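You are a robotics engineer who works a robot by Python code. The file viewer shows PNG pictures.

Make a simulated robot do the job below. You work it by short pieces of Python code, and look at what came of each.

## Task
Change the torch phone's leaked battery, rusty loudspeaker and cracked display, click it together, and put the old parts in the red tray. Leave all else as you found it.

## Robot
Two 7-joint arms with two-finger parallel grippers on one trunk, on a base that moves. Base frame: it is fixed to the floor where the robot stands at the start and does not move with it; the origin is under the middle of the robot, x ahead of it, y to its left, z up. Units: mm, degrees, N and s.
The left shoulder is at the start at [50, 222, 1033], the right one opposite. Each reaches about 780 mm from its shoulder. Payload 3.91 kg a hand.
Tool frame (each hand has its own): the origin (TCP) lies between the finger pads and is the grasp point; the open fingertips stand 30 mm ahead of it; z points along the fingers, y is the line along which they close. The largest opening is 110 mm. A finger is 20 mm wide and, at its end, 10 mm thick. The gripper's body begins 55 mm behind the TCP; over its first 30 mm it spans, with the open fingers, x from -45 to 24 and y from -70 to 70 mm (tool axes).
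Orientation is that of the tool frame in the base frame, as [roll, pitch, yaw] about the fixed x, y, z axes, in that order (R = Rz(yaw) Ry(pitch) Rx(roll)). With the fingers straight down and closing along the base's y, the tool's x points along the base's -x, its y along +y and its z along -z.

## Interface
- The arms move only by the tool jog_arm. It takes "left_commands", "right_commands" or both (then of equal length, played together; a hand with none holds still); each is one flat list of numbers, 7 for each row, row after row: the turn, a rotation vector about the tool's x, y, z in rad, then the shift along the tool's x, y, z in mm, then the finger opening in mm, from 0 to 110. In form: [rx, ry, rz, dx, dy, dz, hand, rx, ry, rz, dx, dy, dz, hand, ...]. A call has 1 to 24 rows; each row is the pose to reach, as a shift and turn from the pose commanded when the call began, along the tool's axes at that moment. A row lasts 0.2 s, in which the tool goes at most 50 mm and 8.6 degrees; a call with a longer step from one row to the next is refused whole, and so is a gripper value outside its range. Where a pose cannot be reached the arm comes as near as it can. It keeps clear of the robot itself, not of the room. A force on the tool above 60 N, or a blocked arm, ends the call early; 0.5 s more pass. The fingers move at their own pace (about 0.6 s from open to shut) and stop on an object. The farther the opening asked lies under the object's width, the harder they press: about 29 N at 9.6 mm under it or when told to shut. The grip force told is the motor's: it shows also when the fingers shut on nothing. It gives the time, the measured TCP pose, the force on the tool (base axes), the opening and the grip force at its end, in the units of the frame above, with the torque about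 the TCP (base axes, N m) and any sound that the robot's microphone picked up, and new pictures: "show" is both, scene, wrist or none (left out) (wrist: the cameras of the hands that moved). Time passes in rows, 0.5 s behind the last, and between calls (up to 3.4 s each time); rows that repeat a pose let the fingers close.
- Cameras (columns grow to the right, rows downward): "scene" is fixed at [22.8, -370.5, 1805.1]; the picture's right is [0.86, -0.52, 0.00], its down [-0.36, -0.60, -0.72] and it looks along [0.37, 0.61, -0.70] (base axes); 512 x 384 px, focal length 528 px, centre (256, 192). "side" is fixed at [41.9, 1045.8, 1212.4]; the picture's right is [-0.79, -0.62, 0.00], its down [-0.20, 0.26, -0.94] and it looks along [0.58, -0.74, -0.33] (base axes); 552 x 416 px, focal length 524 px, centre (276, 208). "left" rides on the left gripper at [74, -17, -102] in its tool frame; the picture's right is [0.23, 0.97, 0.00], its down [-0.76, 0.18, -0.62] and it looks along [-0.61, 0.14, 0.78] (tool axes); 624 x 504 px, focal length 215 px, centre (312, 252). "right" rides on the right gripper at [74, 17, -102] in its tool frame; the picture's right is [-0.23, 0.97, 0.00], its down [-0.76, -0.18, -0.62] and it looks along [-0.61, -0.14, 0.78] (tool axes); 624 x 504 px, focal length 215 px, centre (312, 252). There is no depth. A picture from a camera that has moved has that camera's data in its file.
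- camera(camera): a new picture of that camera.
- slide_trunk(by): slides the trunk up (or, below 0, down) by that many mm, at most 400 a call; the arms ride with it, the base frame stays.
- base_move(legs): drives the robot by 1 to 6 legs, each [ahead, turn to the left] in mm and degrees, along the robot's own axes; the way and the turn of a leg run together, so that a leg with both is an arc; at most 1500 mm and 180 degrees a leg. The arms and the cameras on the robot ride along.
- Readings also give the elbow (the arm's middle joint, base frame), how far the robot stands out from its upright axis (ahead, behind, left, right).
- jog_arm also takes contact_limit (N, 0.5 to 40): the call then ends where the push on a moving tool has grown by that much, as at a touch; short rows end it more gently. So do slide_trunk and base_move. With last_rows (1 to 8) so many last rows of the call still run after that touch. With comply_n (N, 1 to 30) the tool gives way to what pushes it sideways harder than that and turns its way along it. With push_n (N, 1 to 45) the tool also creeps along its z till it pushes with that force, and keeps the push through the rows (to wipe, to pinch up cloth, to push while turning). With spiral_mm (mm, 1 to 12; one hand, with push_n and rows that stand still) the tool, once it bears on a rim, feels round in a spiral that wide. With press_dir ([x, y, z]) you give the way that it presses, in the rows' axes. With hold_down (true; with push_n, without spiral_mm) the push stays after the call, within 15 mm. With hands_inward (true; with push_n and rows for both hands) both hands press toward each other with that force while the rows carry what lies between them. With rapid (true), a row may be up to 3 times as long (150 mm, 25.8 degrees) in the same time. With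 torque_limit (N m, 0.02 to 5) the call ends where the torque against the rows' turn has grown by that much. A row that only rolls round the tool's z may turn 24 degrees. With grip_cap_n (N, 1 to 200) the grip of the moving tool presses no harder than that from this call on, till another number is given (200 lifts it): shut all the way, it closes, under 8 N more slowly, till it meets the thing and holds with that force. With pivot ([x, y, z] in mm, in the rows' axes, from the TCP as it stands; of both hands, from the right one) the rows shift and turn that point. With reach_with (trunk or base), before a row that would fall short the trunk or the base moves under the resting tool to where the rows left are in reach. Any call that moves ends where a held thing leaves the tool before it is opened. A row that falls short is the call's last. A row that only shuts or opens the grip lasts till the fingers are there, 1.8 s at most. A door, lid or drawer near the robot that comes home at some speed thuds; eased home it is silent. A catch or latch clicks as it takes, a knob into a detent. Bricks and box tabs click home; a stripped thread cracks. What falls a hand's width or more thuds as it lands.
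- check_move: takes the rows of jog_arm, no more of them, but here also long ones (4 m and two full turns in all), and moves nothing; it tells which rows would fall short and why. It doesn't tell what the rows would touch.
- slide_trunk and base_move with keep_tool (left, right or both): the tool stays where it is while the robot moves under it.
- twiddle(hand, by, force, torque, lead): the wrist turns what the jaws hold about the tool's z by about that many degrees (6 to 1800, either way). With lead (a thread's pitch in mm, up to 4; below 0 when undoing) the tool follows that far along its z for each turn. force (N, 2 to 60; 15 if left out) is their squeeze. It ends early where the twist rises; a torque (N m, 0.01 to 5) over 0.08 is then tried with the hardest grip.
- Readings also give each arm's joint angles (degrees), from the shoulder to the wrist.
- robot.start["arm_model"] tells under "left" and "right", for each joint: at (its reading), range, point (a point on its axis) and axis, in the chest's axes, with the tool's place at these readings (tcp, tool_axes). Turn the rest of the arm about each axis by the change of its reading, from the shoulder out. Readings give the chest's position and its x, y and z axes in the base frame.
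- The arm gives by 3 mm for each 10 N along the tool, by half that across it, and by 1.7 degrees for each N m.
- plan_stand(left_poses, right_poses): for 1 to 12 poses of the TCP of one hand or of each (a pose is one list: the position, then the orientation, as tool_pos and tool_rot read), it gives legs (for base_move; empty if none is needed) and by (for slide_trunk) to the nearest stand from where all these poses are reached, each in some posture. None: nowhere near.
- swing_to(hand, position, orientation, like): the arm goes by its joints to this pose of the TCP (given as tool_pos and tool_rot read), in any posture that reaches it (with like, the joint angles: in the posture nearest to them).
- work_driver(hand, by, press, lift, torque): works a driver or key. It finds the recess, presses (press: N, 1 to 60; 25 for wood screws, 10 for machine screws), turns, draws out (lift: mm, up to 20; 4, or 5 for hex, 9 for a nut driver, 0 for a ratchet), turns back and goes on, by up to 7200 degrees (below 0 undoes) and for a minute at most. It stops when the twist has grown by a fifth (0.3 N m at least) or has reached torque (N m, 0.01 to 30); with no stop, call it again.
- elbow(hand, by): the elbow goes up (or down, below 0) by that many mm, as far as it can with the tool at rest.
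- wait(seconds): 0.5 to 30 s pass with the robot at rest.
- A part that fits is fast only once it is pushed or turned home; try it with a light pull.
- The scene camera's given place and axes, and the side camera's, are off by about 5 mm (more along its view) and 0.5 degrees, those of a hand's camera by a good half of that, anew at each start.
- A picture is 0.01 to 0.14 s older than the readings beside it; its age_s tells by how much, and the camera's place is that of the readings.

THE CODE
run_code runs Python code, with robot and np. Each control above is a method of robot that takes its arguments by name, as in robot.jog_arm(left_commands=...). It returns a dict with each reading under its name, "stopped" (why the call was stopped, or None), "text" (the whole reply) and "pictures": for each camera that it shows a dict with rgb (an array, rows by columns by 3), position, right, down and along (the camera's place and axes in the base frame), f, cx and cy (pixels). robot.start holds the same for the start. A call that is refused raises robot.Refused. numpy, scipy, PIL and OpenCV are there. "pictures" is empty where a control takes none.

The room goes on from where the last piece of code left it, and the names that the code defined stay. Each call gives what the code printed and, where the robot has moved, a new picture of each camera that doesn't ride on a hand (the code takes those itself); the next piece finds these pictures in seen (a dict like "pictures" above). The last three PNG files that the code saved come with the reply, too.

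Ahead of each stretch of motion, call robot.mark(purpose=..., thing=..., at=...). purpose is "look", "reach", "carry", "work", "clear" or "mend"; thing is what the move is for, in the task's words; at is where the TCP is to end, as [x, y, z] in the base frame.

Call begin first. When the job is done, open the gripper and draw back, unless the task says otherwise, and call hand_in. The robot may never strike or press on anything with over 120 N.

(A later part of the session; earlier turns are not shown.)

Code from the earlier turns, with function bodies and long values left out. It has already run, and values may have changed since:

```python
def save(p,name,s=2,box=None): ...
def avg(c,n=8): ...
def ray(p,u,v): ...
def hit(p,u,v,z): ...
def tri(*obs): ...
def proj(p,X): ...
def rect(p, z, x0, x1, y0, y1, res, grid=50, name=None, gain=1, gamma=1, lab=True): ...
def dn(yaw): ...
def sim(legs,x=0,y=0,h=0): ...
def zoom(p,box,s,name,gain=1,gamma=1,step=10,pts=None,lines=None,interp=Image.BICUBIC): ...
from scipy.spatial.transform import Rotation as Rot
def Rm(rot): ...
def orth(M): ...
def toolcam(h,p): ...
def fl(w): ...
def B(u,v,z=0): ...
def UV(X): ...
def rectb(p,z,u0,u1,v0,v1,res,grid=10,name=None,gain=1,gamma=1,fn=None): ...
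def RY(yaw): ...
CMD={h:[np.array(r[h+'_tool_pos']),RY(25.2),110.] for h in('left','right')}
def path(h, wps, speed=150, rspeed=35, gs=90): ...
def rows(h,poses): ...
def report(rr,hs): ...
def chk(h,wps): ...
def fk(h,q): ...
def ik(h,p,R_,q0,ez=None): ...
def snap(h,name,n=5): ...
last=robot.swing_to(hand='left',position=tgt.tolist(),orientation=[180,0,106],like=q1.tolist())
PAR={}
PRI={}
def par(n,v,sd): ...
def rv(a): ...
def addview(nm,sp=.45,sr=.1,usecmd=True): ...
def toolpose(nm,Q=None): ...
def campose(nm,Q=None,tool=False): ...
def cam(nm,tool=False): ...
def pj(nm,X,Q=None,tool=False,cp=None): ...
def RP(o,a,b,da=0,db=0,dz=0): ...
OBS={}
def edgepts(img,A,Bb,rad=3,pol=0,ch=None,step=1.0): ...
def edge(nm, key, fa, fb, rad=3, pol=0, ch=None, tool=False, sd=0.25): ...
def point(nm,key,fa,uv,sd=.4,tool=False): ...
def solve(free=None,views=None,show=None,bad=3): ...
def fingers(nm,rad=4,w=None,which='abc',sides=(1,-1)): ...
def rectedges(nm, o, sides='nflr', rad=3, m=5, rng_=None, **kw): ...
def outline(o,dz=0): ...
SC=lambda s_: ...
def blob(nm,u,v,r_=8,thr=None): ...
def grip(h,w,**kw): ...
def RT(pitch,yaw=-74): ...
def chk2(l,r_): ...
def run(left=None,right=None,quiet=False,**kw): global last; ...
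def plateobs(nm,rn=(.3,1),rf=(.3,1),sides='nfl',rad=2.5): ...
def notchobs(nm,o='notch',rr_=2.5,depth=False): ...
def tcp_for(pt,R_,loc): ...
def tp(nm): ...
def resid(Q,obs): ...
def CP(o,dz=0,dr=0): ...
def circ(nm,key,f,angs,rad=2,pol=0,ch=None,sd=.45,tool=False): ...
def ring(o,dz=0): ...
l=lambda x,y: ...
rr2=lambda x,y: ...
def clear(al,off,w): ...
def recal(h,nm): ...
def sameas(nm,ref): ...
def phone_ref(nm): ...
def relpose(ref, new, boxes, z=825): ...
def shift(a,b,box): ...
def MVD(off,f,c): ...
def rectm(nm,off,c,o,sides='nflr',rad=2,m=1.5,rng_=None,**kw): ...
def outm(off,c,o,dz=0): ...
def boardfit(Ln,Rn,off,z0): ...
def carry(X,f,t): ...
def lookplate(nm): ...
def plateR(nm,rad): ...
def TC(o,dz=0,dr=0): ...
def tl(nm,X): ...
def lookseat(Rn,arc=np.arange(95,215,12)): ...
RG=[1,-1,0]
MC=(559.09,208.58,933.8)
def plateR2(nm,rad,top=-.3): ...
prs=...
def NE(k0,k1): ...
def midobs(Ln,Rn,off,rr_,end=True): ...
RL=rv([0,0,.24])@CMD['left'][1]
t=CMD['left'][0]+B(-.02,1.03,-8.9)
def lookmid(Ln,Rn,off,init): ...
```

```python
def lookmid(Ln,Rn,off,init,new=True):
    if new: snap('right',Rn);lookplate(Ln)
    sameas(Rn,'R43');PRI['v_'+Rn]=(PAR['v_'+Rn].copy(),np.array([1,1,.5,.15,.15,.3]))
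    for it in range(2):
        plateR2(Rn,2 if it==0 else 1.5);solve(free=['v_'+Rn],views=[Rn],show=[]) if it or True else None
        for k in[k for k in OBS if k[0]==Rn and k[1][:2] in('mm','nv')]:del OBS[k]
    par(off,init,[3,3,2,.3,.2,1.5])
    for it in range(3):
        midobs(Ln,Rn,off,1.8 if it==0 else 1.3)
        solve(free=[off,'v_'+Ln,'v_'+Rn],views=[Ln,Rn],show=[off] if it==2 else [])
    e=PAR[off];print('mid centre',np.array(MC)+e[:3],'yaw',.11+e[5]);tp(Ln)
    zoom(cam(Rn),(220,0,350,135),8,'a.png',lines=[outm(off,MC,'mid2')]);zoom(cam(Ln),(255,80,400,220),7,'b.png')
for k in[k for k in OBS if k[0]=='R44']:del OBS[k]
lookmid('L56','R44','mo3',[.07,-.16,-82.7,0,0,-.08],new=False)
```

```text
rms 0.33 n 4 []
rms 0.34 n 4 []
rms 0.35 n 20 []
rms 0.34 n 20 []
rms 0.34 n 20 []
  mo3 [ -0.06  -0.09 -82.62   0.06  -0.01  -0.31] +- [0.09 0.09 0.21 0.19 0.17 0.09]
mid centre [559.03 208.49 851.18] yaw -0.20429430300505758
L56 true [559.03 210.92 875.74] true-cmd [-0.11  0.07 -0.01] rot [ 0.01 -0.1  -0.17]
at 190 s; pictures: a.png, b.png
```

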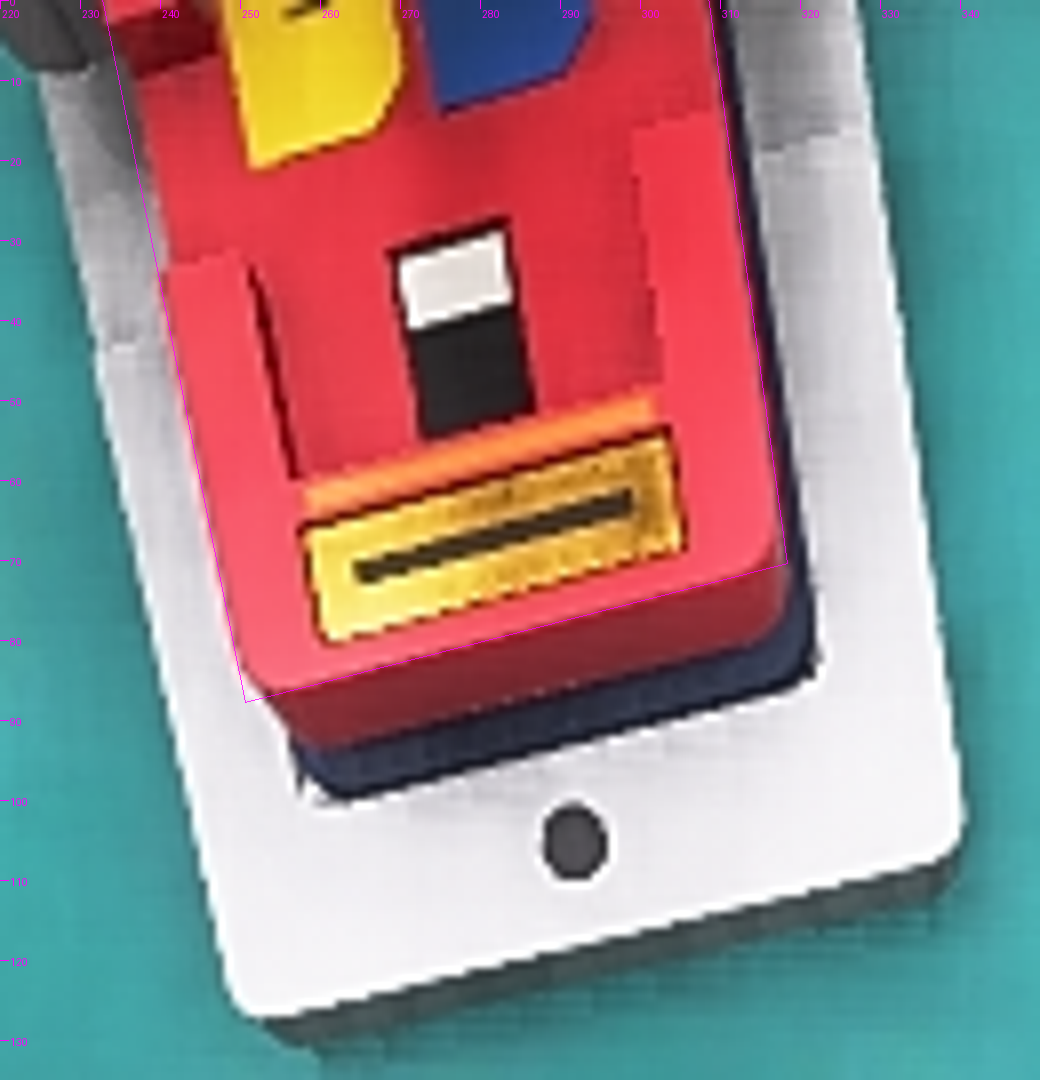

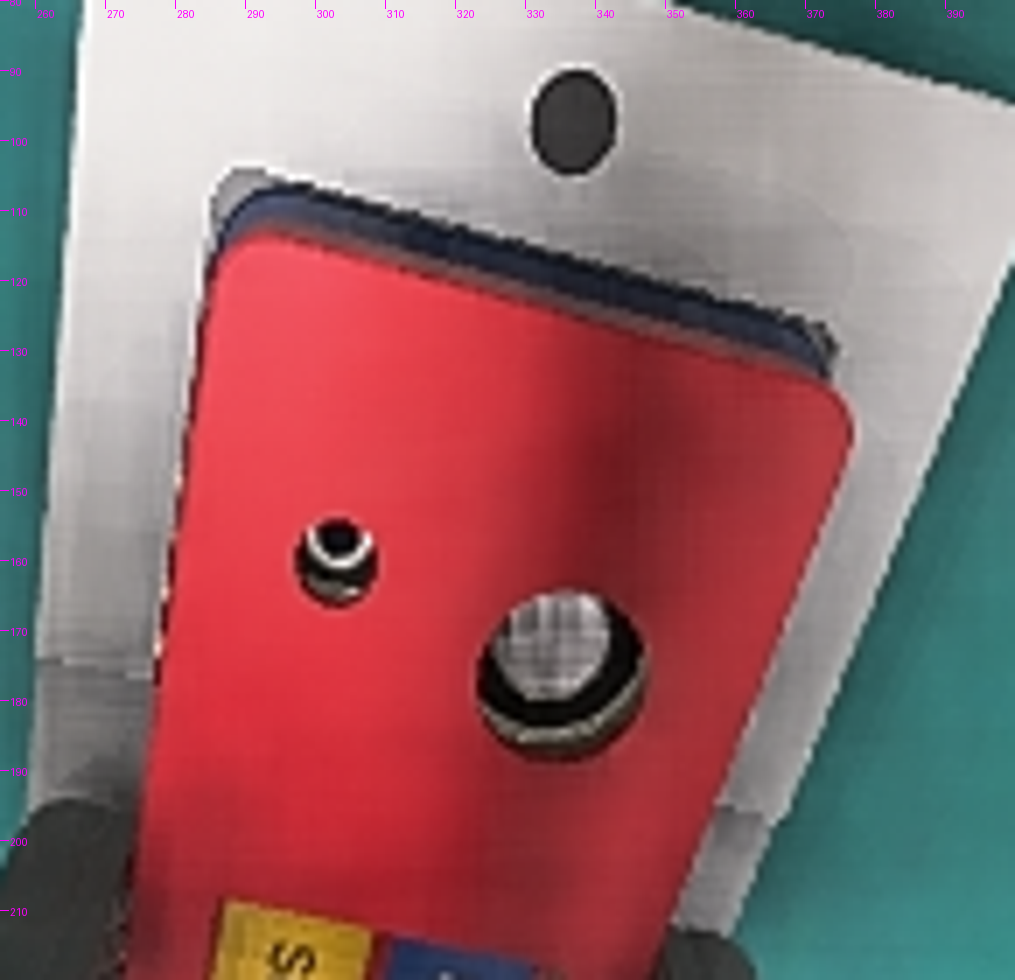

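```python
recal('left','L56')
RL=rv([0,0,.2])@CMD['left'][1];t=CMD['left'][0]+B(.12,-.05,-6.5)
robot.mark(purpose='work',thing='inner frame',at=(t+[0,0,2.4]).tolist())
run(left=path('left',[(t+[0,0,5.7],RL,None),(t,RL,None)],speed=5),contact_limit=4)
print(last['text'][-400:])
lookmid('L57','R45','mo4',[.07,-.16,-85.8,0,0,-.08])
```

```text
left uvz [559.56 210.73 869.8 ] err [ 0.41 -0.14 -0.5 ] rerr [ 0.   -0.1   0.11] F [-0.96 -0.45 -0.5 ] T [-0.02  0.01 -0.01] w 50.0 g 27.7 J [93.8, 11.4, -89.2, 116.2, 93.9, -89.8, 6.1] elb [408.7, 635.9, 1059.8]
  t 192.5 stopped: stopped in row 8 (left hand): the force on the tool changed by as much as was asked; the commanded pose now lies on the row's line, as far along as the tool got ["left joints allow a turn about the tool's z of: [170.0, -200.0]", 'heard: snap', "stopped in row 8 (left hand): the force on the tool changed by as much as was asked; the commanded pose now lies on the row's line, as far along as the tool got"]
 up): [-283.0, 199.0]
robot x, y, heading: [204.4, 252.1, 25.2]
stands out: [402.0, 293.0, 316.0, 577.0]
chest position: [206.8, 253.7, 1041.7]
chest axes: [[0.9044, 0.4267, -0.0001], [-0.4267, 0.9044, 0.0], [0.0001, 0.0, 1.0]]
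heard: snap
stopped in row 8 (left hand): the force on the tool changed by as much as was asked; the commanded pose now lies on the row's line, as far along as the tool got
rms 0.27 n 4 []
rms 0.27 n 4 []
rms 0.27 n 4 []
L57 true [559.15 210.93 870.97] true-cmd [0.   0.06 0.67] rot [ 0.05 -0.05  0.06]
rms 0.34 n 4 []
rms 0.34 n 4 []
rms 0.29 n 17 []
rms 0.27 n 20 []
rms 0.27 n 20 []
  mo4 [  0.08  -0.05 -87.29   0.11  -0.05   0.15] +- [0.08 0.09 0.21 0.19 0.17 0.09]
mid centre [559.17 208.53 846.51] yaw 0.2592982369633809
L57 true [559.18 210.94 871.01] true-cmd [0.03 0.07 0.71] rot [ 0.04 -0.04  0.08]
at 192 s; pictures: scene, side, a.png, b.png
```

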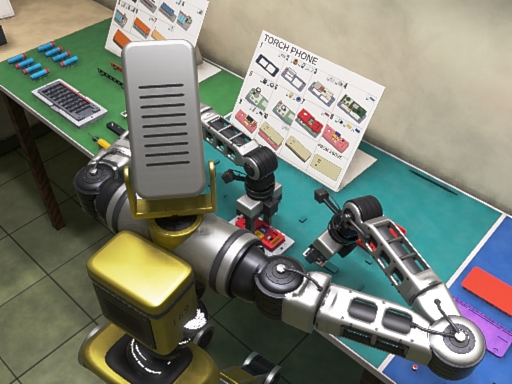

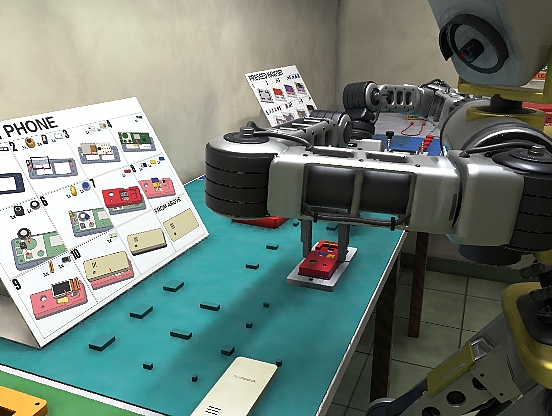

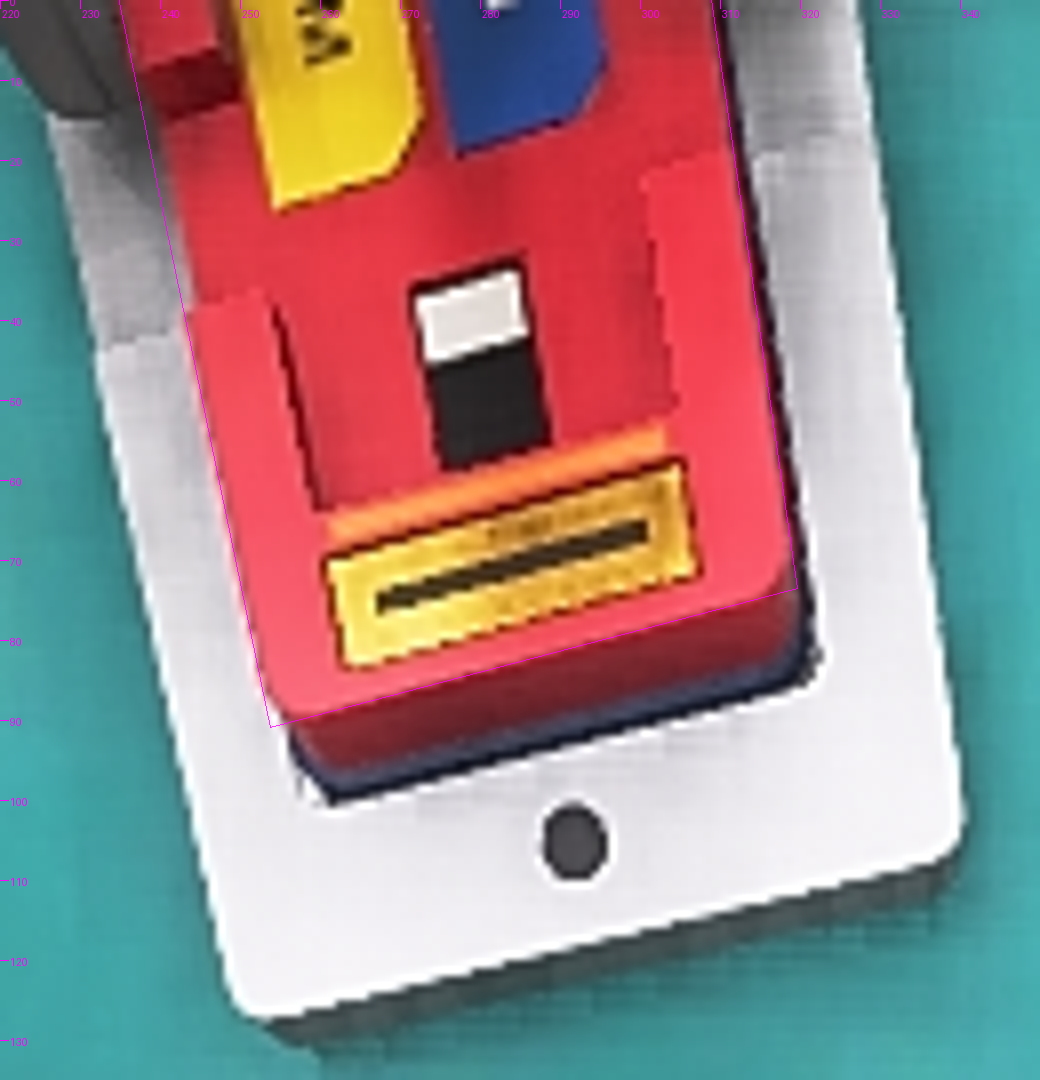

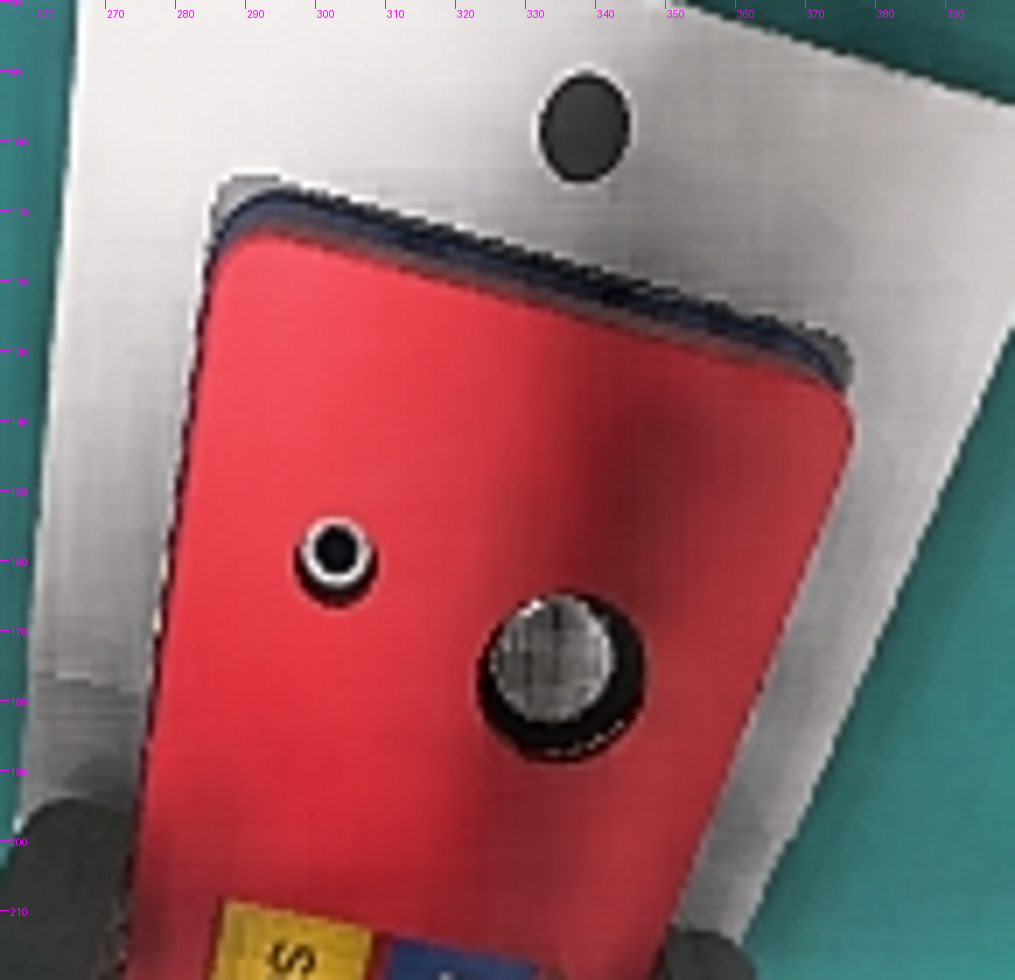

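```python
recal('left','L57');g=CMD['left'][0].copy();RL=CMD['left'][1]
robot.mark(purpose='work',thing='inner frame',at=g.tolist())
run(left=[(g-[0,0,z],RL,39) for z in(1.5,3,4.5,5,5)])
run(left=[(g+[0,0,z],RL,39) for z in(-2.5,-.5,.8,1.5)])
lookmid('L58','R46','mo5',[.07,-.1,-86,0,0,0])
for b in[(290,104,372,135),(295,150,350,192),(280,205,335,265)]:print(shift('L57','L58',b))
print(shift('R45','R46',(262,70,318,90)),shift('R45','R46',(262,85,318,101)),shift('R45','R46',(280,98,305,112)))
```

```text
left uvz [559.75 210.67 869.3 ] err [ 0.58 -0.27  3.29] rerr [ 0.   -0.1   0.11] F [-1.84  1.57  9.7 ] T [0.07 0.13 0.01] w 50.0 g 28.4 J [93.6, 11.3, -89.2, 116.0, 93.8, -89.8, 6.0] elb [408.9, 633.6, 1059.4]
  t 193.5 stopped: None ["left joints allow a turn about the tool's z of: [170.0, -200.0]"]
left uvz [558.67 210.88 872.7 ] err [-0.51 -0.06  0.19] rerr [ 0.   -0.1   0.11] F [-0.48  0.14 -0.5 ] T [-0.01 -0.03 -0.01] w 50.0 g 28.1 J [93.9, 11.4, -88.9, 116.1, 94.1, -90.0, 6.1] elb [406.7, 636.2, 1063.5]
  t 194.5 stopped: None ["left joints allow a turn about the tool's z of: [170.0, -200.0]"]
rms 0.23 n 4 []
rms 0.24 n 4 []
rms 0.24 n 4 []
L58 true [559.2  210.93 872.87] true-cmd [ 0.02 -0.01  0.36] rot [ 0.02 -0.08  0.05]
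rms 0.34 n 4 []
rms 0.34 n 4 []
rms 0.28 n 20 []
rms 0.29 n 20 []
rms 0.29 n 20 []
  mo5 [  0.15  -0.07 -85.46   0.12  -0.04   0.14] +- [0.09 0.09 0.21 0.19 0.17 0.09]
mid centre [559.24 208.51 848.34] yaw 0.2495091692487052
L58 true [559.23 210.92 872.86] true-cmd [ 0.06 -0.02  0.35] rot [ 0.01 -0.06  0.07]
(array([ 0.8 , -0.08], dtype=float32), 0.961)
(array([0.  , 0.02], dtype=float32), 0.996)
(array([0., 0.], dtype=float32), 0.998)
(array([-0.97, -0.74], dtype=float32), 0.917) (array([ 0.31, -0.12], dtype=float32), 0.972) (array([-0.04,  0.12], dtype=float32), 0.982)
at 195 s; pictures: scene, side, a.png, b.png
```

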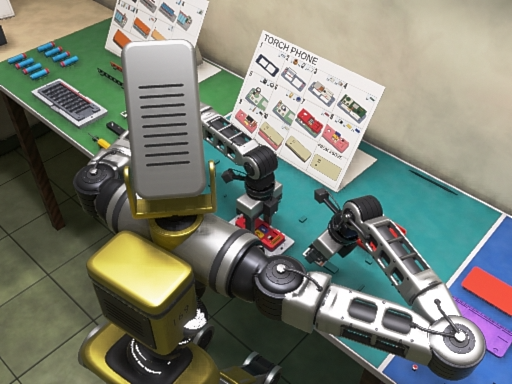

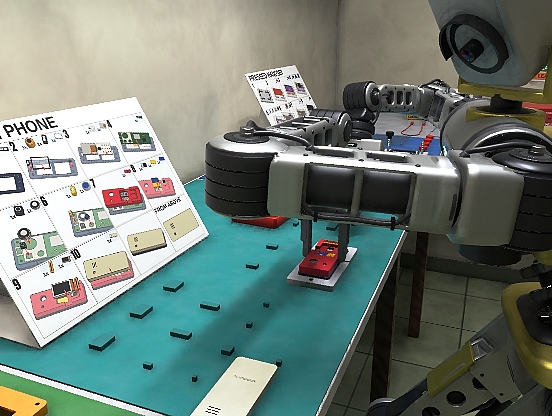

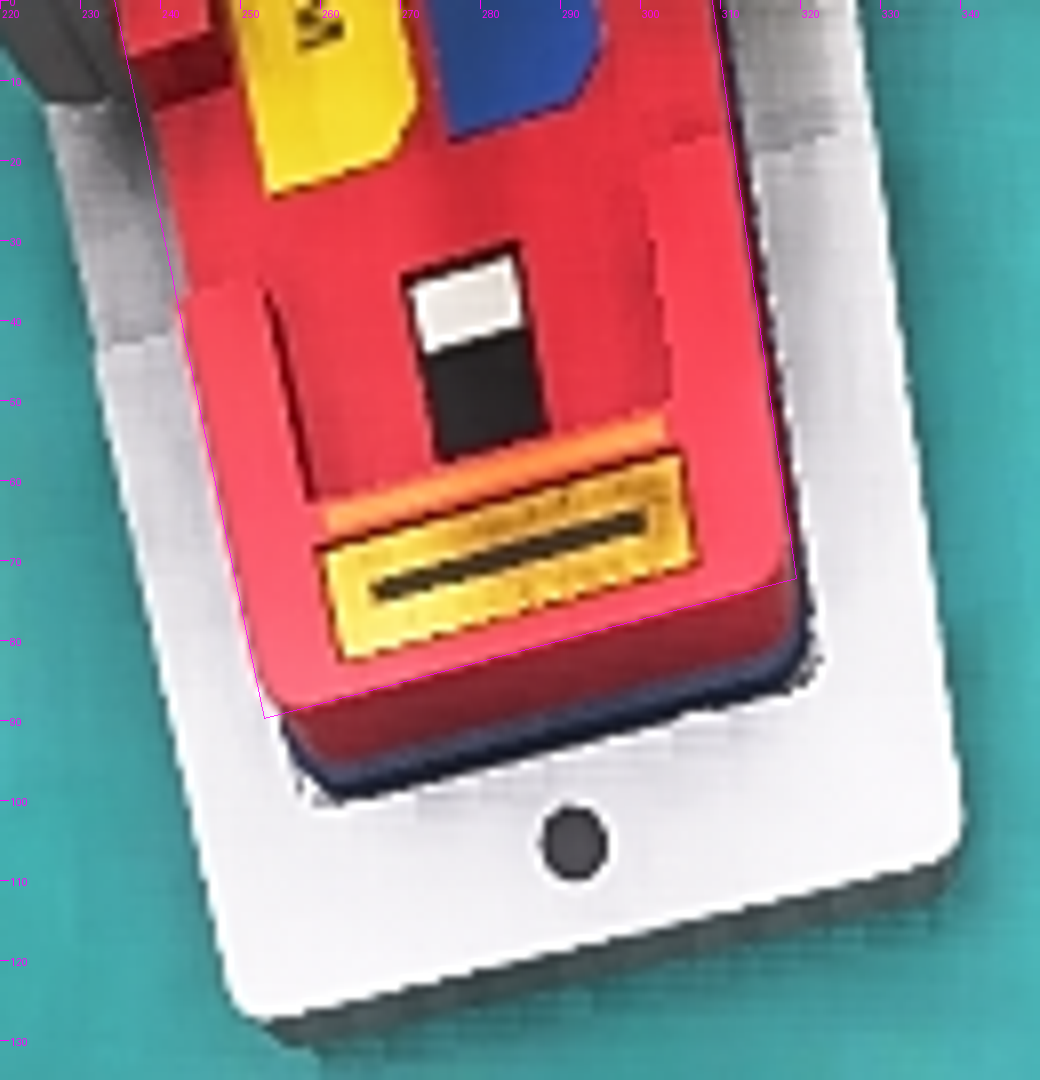

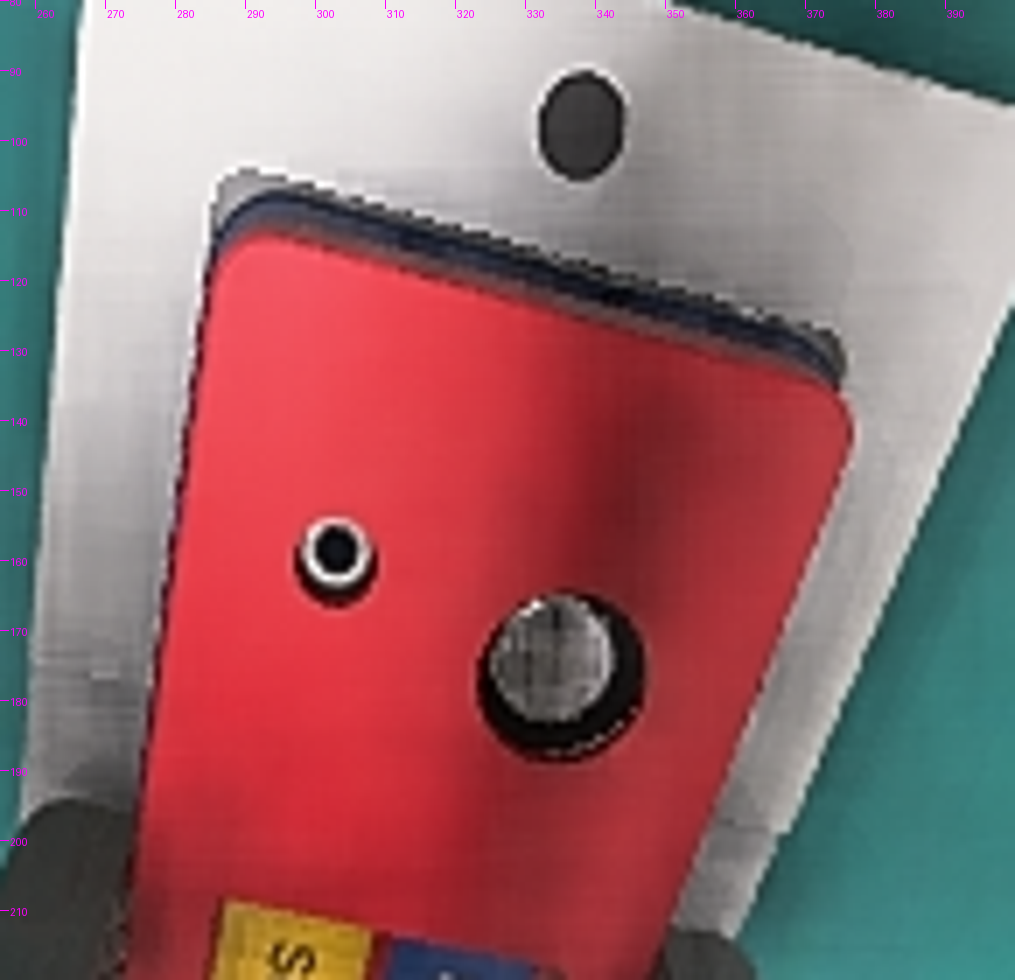

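```python
recal('left','L58');RL=CMD['left'][1];g=CMD['left'][0]+B(-.03,.03,-2.3)
tB=tcp_for(B(559.15,189.7-2.9,846.4-4.5),RT(25),[-10,0,30]);print(UV(tB))
chk('right',[(B(562,110,905),RT(25),22),(tB+[0,0,22],RT(25),22),(tB,RT(25),22),(tB-[0,0,5],RT(25),22)])
chk('left',[(g+[0,0,35],RL,60),(B(552,450,912),RY(-74),63),(B(550,570,880),RY(-74),63),(B(550,570,855),RY(-74),63)])
robot.mark(purpose='clear',thing='inner frame',at=(g+[0,0,35]).tolist())
run(left=[(g+[0,0,1.4],RL,39),(g+[0,0,.5],RL,39),(g,RL,39),(g,RL,39)])
a,R_=lookplate('L59')
```

```text
[559.15 183.18 873.32]
right right hand would fall short: row 2, 3, 4 (row 2: the arm would meet the other arm; short by 42.0 mm and 0.0 degrees; the last pose is in reach with the trunk moved by 50.0 mm; with reach_with the robot looks for a place from which the rows are in reach)
left every row is in reach
left uvz [559.14 211.06 871.6 ] err [-0.07  0.11  1.04] rerr [ 0.   -0.1   0.11] F [-0.81 -1.02 -1.3 ] T [ 0.02 -0.02  0.03] w 50.0 g 28.4 J [93.7, 11.4, -89.1, 116.1, 93.8, -89.9, 6.1] elb [409.8, 635.4, 1058.1]
  t 195.4 stopped: None ["left joints allow a turn about the tool's z of: [170.0, -200.0]"]
rms 0.27 n 4 []
rms 0.27 n 4 []
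rms 0.27 n 4 []
L59 true [559.45 211.   870.99] true-cmd [0.24 0.05 0.44] rot [ 0.02 -0.07  0.06]
at 195 s; pictures: scene, side
```

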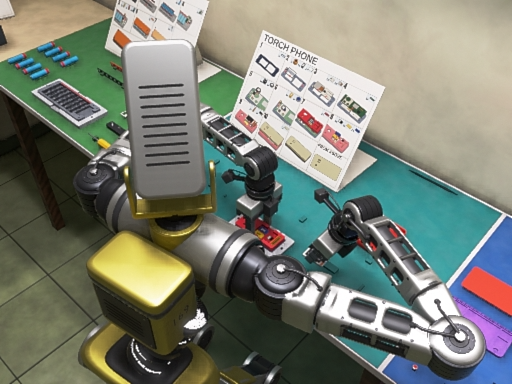

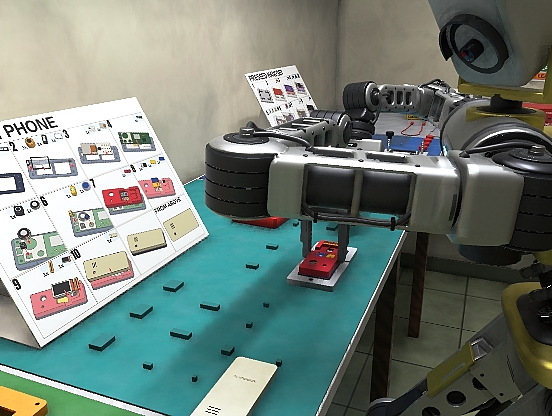

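```python
g=CMD['left'][0].copy()
robot.mark(purpose='clear',thing='inner frame',at=B(553,400,912).tolist())
run(left=[(g,RL,50),(g,RL,58),(g,RL,60)]+[],quiet=True)
run(left=path('left',[(g+[0,0,18],None,61),(B(558,240,903),None,62),(B(553,400,912),-74,63)],speed=140),quiet=True)
chk('right',[(B(562,110,905),RT(25),22),(tB+[0,0,22],RT(25),22),(tB,RT(25),22),(tB-[0,0,5],RT(25),22)])
report(last,['left','right'])
```

```text
right every row is in reach
left uvz [552.64 398.82 912.7 ] err [-0.36 -1.18  0.7 ] rerr [-0.2  0.1  0.1] F [0.74 0.41 0.5 ] T [-0.01  0.    0.  ] w 62.5 g 0.1 J [95.4, 51.8, -81.6, 131.3, 101.0, -97.1, -18.7] elb [243.8, 759.6, 1062.5]
right uvz [564.87  35.16 909.6 ] err [ 5.87 -9.84  1.6 ] rerr [0.1  0.09 1.94] F [ 0.88  0.16 -0.9 ] T [-0.01 -0.02 -0.01] w 32.7 g 28.0 J [91.7, 83.8, -80.4, 143.9, -71.1, 73.3, -22.9] elb [517.8, -170.8, 1048.2]
  t 199.3 stopped: None ["left joints allow a turn about the tool's z of: [150.0, -190.0]"]
at 199 s; pictures: scene, side
```

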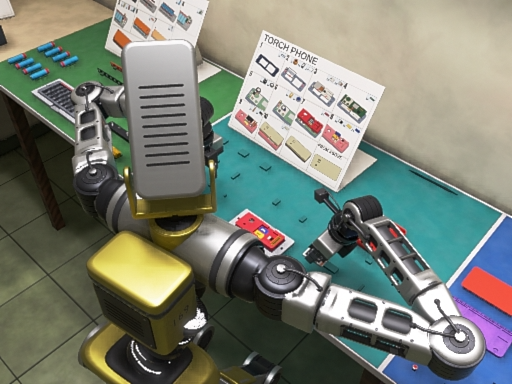

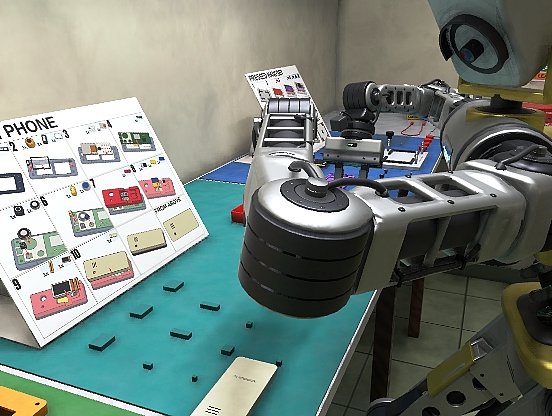

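```python
txt=robot.check_move(right_commands=[0,0,0,0,0,0,22])['text'];print(txt)
if 'every row is in reach' in txt:
    CMD['right']=[np.array(last['right_tool_pos'])+[0,0,.3],rv([0,0,2.1])@RT(25),22]
robot.mark(purpose='carry',thing='new battery (left hand goes to the back cover)',at=tB.tolist())
pr=path('right',[(B(561,120,908),RT(25),None),(tB+[0,0,30],RT(25),None),(tB+[0,0,18],RT(25),None)],speed=85)
pl=path('left',[(B(551,520,908),-74,63),(B(550,570,893),-74,63),(B(550,570,878),-74,63)],speed=100)
run(left=pl,right=pr)
snap('right','R47');addview('R47',.8,.2,usecmd=False);snap('left','L60');addview('L60')
zoom(cam('R47'),(220,60,420,310),4.5,'a.png',lines=[outline('plate')]);zoom(cam('L60'),(220,60,420,300),4.5,'b.png')
```

```text
every row is in reach
left uvz [551.43 445.04 910.4 ] err [   1.43 -124.96   32.4 ] rerr [-0.2 -0.   0.2] F [-0.32 -0.01  0.3 ] T [-0.02 -0.    0.03] w 62.5 g 0.0 J [94.2, 61.2, -80.7, 131.3, 100.3, -98.2, -28.0] elb [194.9, 771.2, 1052.4]
right uvz [566.27  55.98 909.9 ] err [   7.12 -127.2    18.58] rerr [ 0.   -0.09  1.46] F [-0.48 -0.59 -0.1 ] T [ 0.02 -0.02 -0.01] w 32.7 g 27.8 J [91.5, 78.2, -80.2, 144.0, -73.6, 72.3, -16.7] elb [540.9, -151.9, 1046.8]
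  t 200.3 stopped: None ['right hand out of reach, approached as far as the arm can: row 3 (row 3: joint 4 at its end (1 is at the shoulder); short by 17.0 mm and 1.0 degrees)', "left joints allow a turn about the tool's z of: [140.0, -200.0]", "right joints allow a turn about the tool's z of: [190.0, -150.0]"]
at 200 s; pictures: scene, side, a.png, b.png
```

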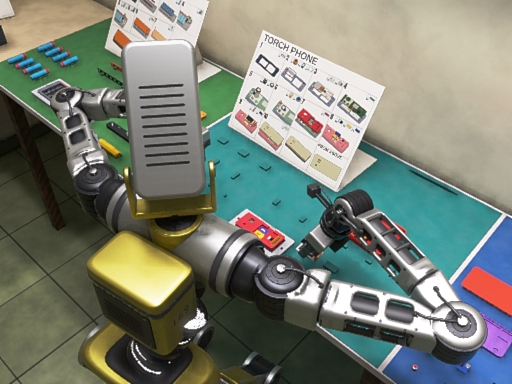

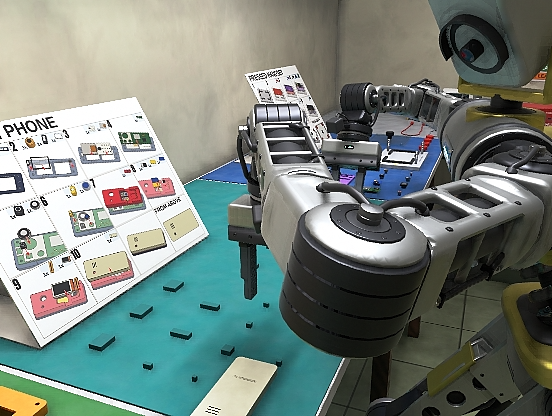

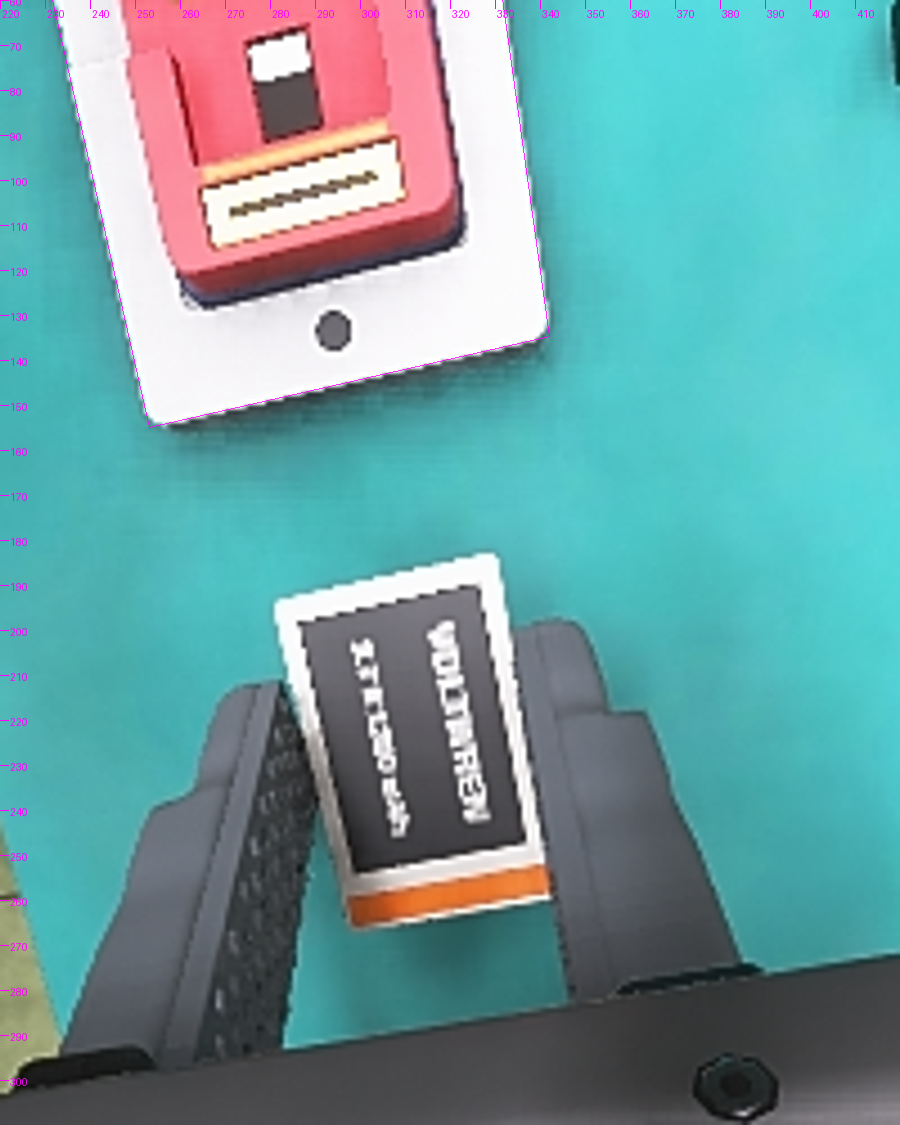

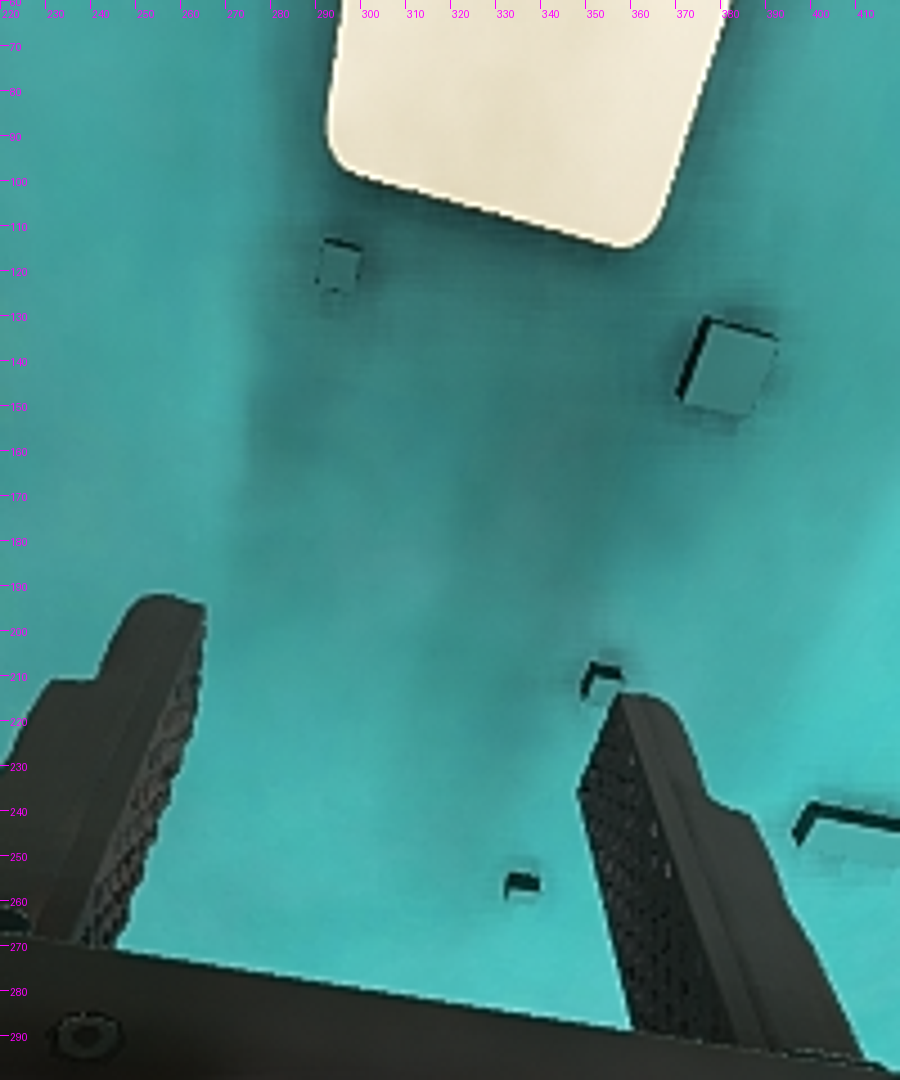

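```python
print(UV(pl[2][0]),UV(pl[3][0]))
CMD['left']=[pl[2][0].copy(),pl[2][1].copy(),63]
for it in range(3):
    plateR2('R47',3 if it==0 else 1.5);solve(free=['v_R47'],views=['R47'],show=[])
a,R_=toolpose('R47');print(UV(a),UV(np.degrees(Rot.from_matrix(R_@RT(25).T).as_rotvec())))
CMD['right']=[a.copy(),R_.copy(),22]
pr=path('right',[(B(588,105,907),RT(25),None),(B(574,165,905),RT(25),None),(tB+[0,0,28],RT(25),None),(tB+[0,0,18],RT(25),None)],speed=85)
pl=path('left',[(B(551,520,906),-74,63),(B(550,570,893),-74,63),(B(550,570,878),-74,63)],speed=85)
n=max(len(pr),len(pl));pr+=[pr[-1]]*(n-len(pr));pl+=[pl[-1]]*(n-len(pl))
print(robot.check_move(left_commands=rows('left',pl),right_commands=rows('right',pr))['text'])
```

```text
[552.26 444.69 910.51] [551.93 464.25 909.86]
rms 0.34 n 4 []
rms 0.34 n 4 []
rms 0.34 n 4 []
[566.25  56.5  908.9 ] [-0.01 -0.02  1.48]
every row is in reach
at 200 s; pictures: scene, side
```

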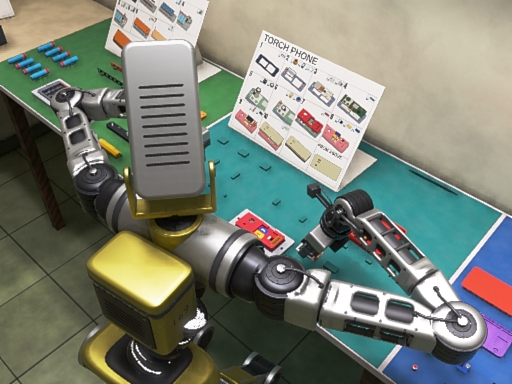

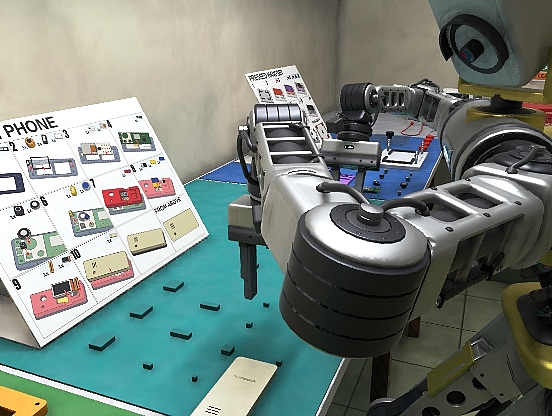

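```python
robot.mark(purpose='carry',thing='new battery (left hand goes to the back cover)',at=tB.tolist())
run(left=pl,right=pr)
snap('right','R48');addview('R48',.8,.2,usecmd=False);snap('left','L61');addview('L61')
zoom(cam('R48'),(220,60,420,310),4.5,'a.png',lines=[outline('plate')]);zoom(cam('L61'),(220,60,420,300),4.5,'b.png')
```

```text
left uvz [550.27 570.52 878.3 ] err [0.27 0.52 0.3 ] rerr [-0.1 -0.   0.1] F [ 0.26 -0.18 -0.9 ] T [-0.01  0.01 -0.01] w 62.5 g 0.1 J [88.4, 81.1, -82.2, 123.6, 93.4, -95.3, -56.5] elb [92.4, 766.8, 1041.8]
right uvz [558.89 182.62 892.9 ] err [-0.26 -0.56  1.58] rerr [-0.2   0.27  0.13] F [-0.21  0.37  0.6 ] T [0.01 0.03 0.  ] w 32.7 g 27.9 J [92.5, 44.6, -86.0, 138.6, -90.3, 68.2, 14.4] elb [632.5, -6.9, 1050.8]
  t 202.9 stopped: None ["left joints allow a turn about the tool's z of: [110.0, -220.0]", "right joints allow a turn about the tool's z of: [150.0, -180.0]"]
at 203 s; pictures: scene, side, a.png, b.png
```

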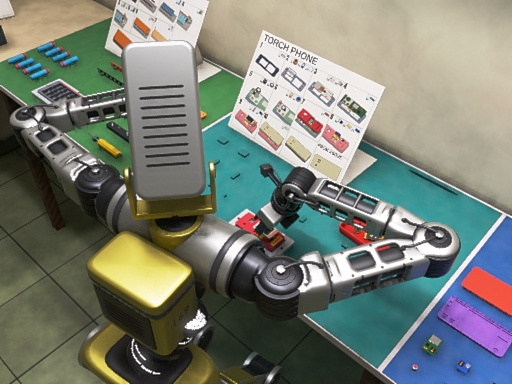

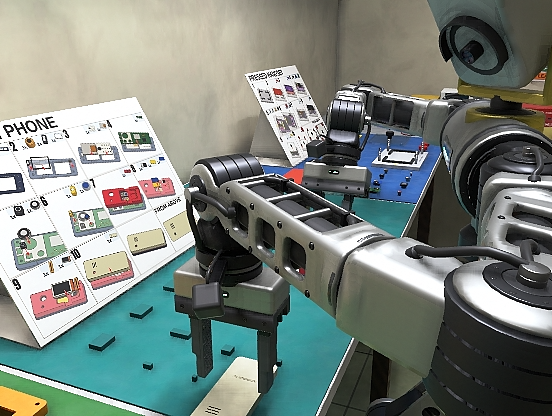

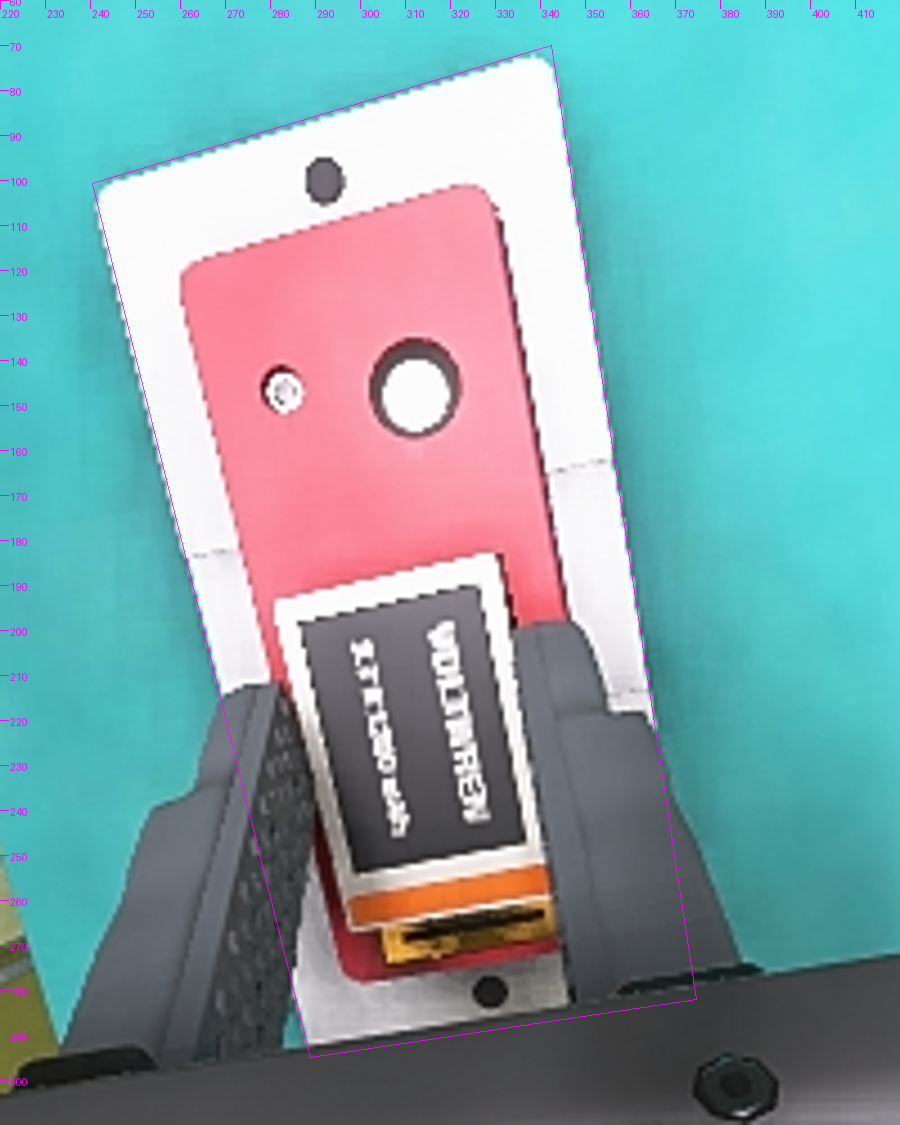

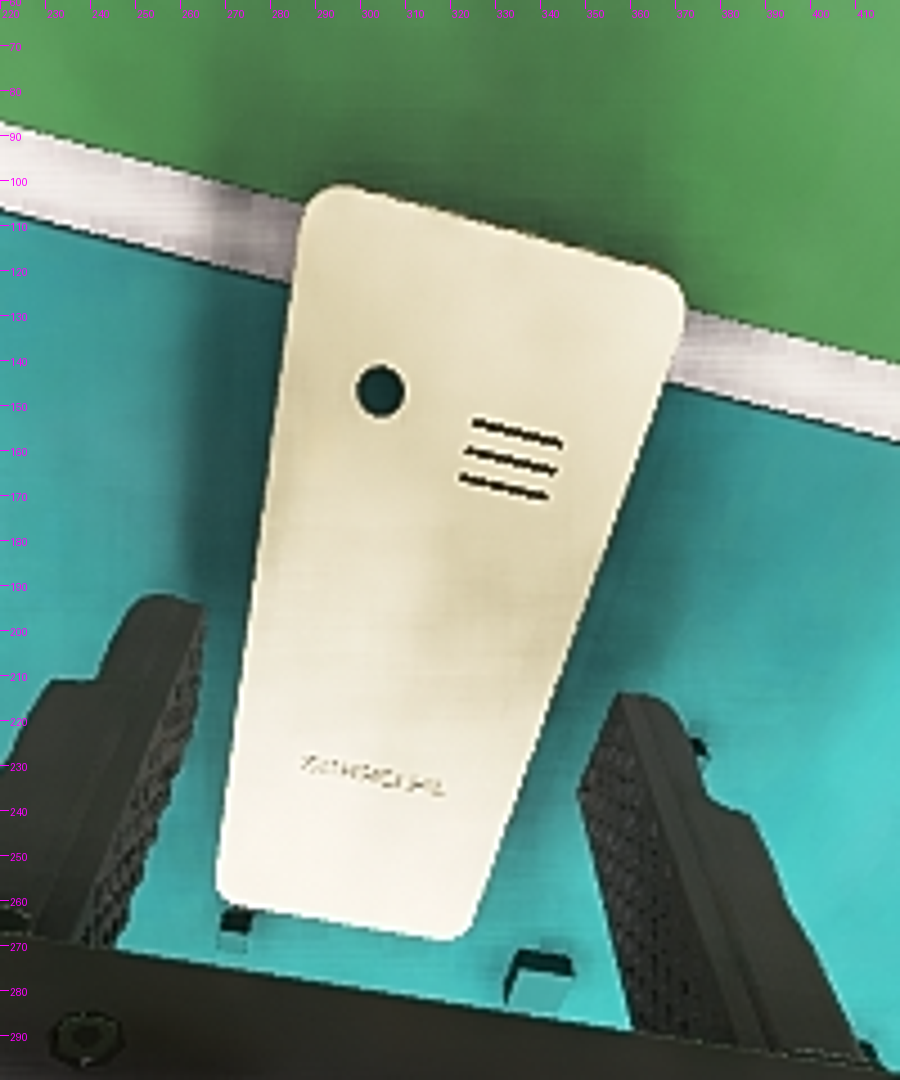

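```python
par('mn',[.3,0,-87.3,0,0,.14],[1,1,.3,.1,.1,.4])
def midtop(Rn,off,rr_,holes=True,r_rng=(-1,1)):
    rectm(Rn,off,MC,'mid2','n',rr_,m=6,ch=RG,rng_={'n':(.25,1)});rectm(Rn,off,MC,'mid2','f',rr_,m=6,ch=RG,rng_={'f':(.25,1)});rectm(Rn,off,MC,'mid2','l',rr_,m=6,ch=RG)
    circ(Rn,'mh2',MVD(off,CP('mh2'),MC),np.arange(0,360,20),1.2,ch=RG)
    rectm(Rn,off,MC,'mid2','r',1.3,m=6,ch=RG,rng_={'r':r_rng})
def plateR3(nm,rad):
    rectedges(nm,'plate','nfl',rad=rad,rng_={'n':(0,1),'f':(-.05,1)},ch=[1,0,0])
    for s_ in(1,-1):
        u,v=pj(nm,SC(s_)(PAR))
        try: point(nm,'scr%d'%s_,SC(s_),blob(nm,u,v,7 if s_>0 else 5),.25)
        except Exception as e: print('no screw',nm)
for it in range(3):
    plateR3('R48',2.5 if it==0 else 1.5);solve(free=['v_R48'],views=['R48'],show=[])
for it in range(3):
    midtop('R48','mn',1.5,r_rng=(-1,.6));midobs('L59',None,'mn',1.3)
    rectm('R47','mn',MC,'mid2','nf',1.5,m=6,ch=RG,rng_={'n':(-1,-.5),'f':(-1,-.5)});rectm('R47','mn',MC,'mid2','r',1.3,m=6,ch=[1,0,0])
    solve(free=['mn','v_R48','v_R47','v_L59'],views=['R48','R47','L59'],show=['mn'] if it==2 else [])
tp('R48');print('mid centre',np.array(MC)+PAR['mn'][:3])
par('pk',[559.13,189.8,933.8,.11,17.1,26.4],[.5,1,.001,.001,.5,.7])
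zoom(cam('R47'),(235,0,335,125),9,'a.png',lines=[outm('mn',MC,'mid2')])
zoom(cam('R47'),(235,0,335,125),9,'b.png',lines=[outm('mn',MC,'pk')])
zoom(cam('L59'),(255,190,355,290),10,'c.png',lines=[outm('mn',MC,'pk')])
```

```text
rms 0.6 n 5 []
rms 0.63 n 5 []
rms 0.62 n 5 []
rms 0.9 n 28 []
rms 0.85 n 28 []
rms 0.84 n 28 []
  mn [  0.61  -0.12 -87.64  -0.03  -0.01   0.23] +- [0.08 0.07 0.16 0.09 0.1  0.09]
R48 true [558.82 183.38 892.92] true-cmd [-0.33  0.2   1.61] rot [-0.34  0.22  0.03]
mid centre [559.7  208.46 846.16]
at 203 s; pictures: a.png, b.png, c.png
```

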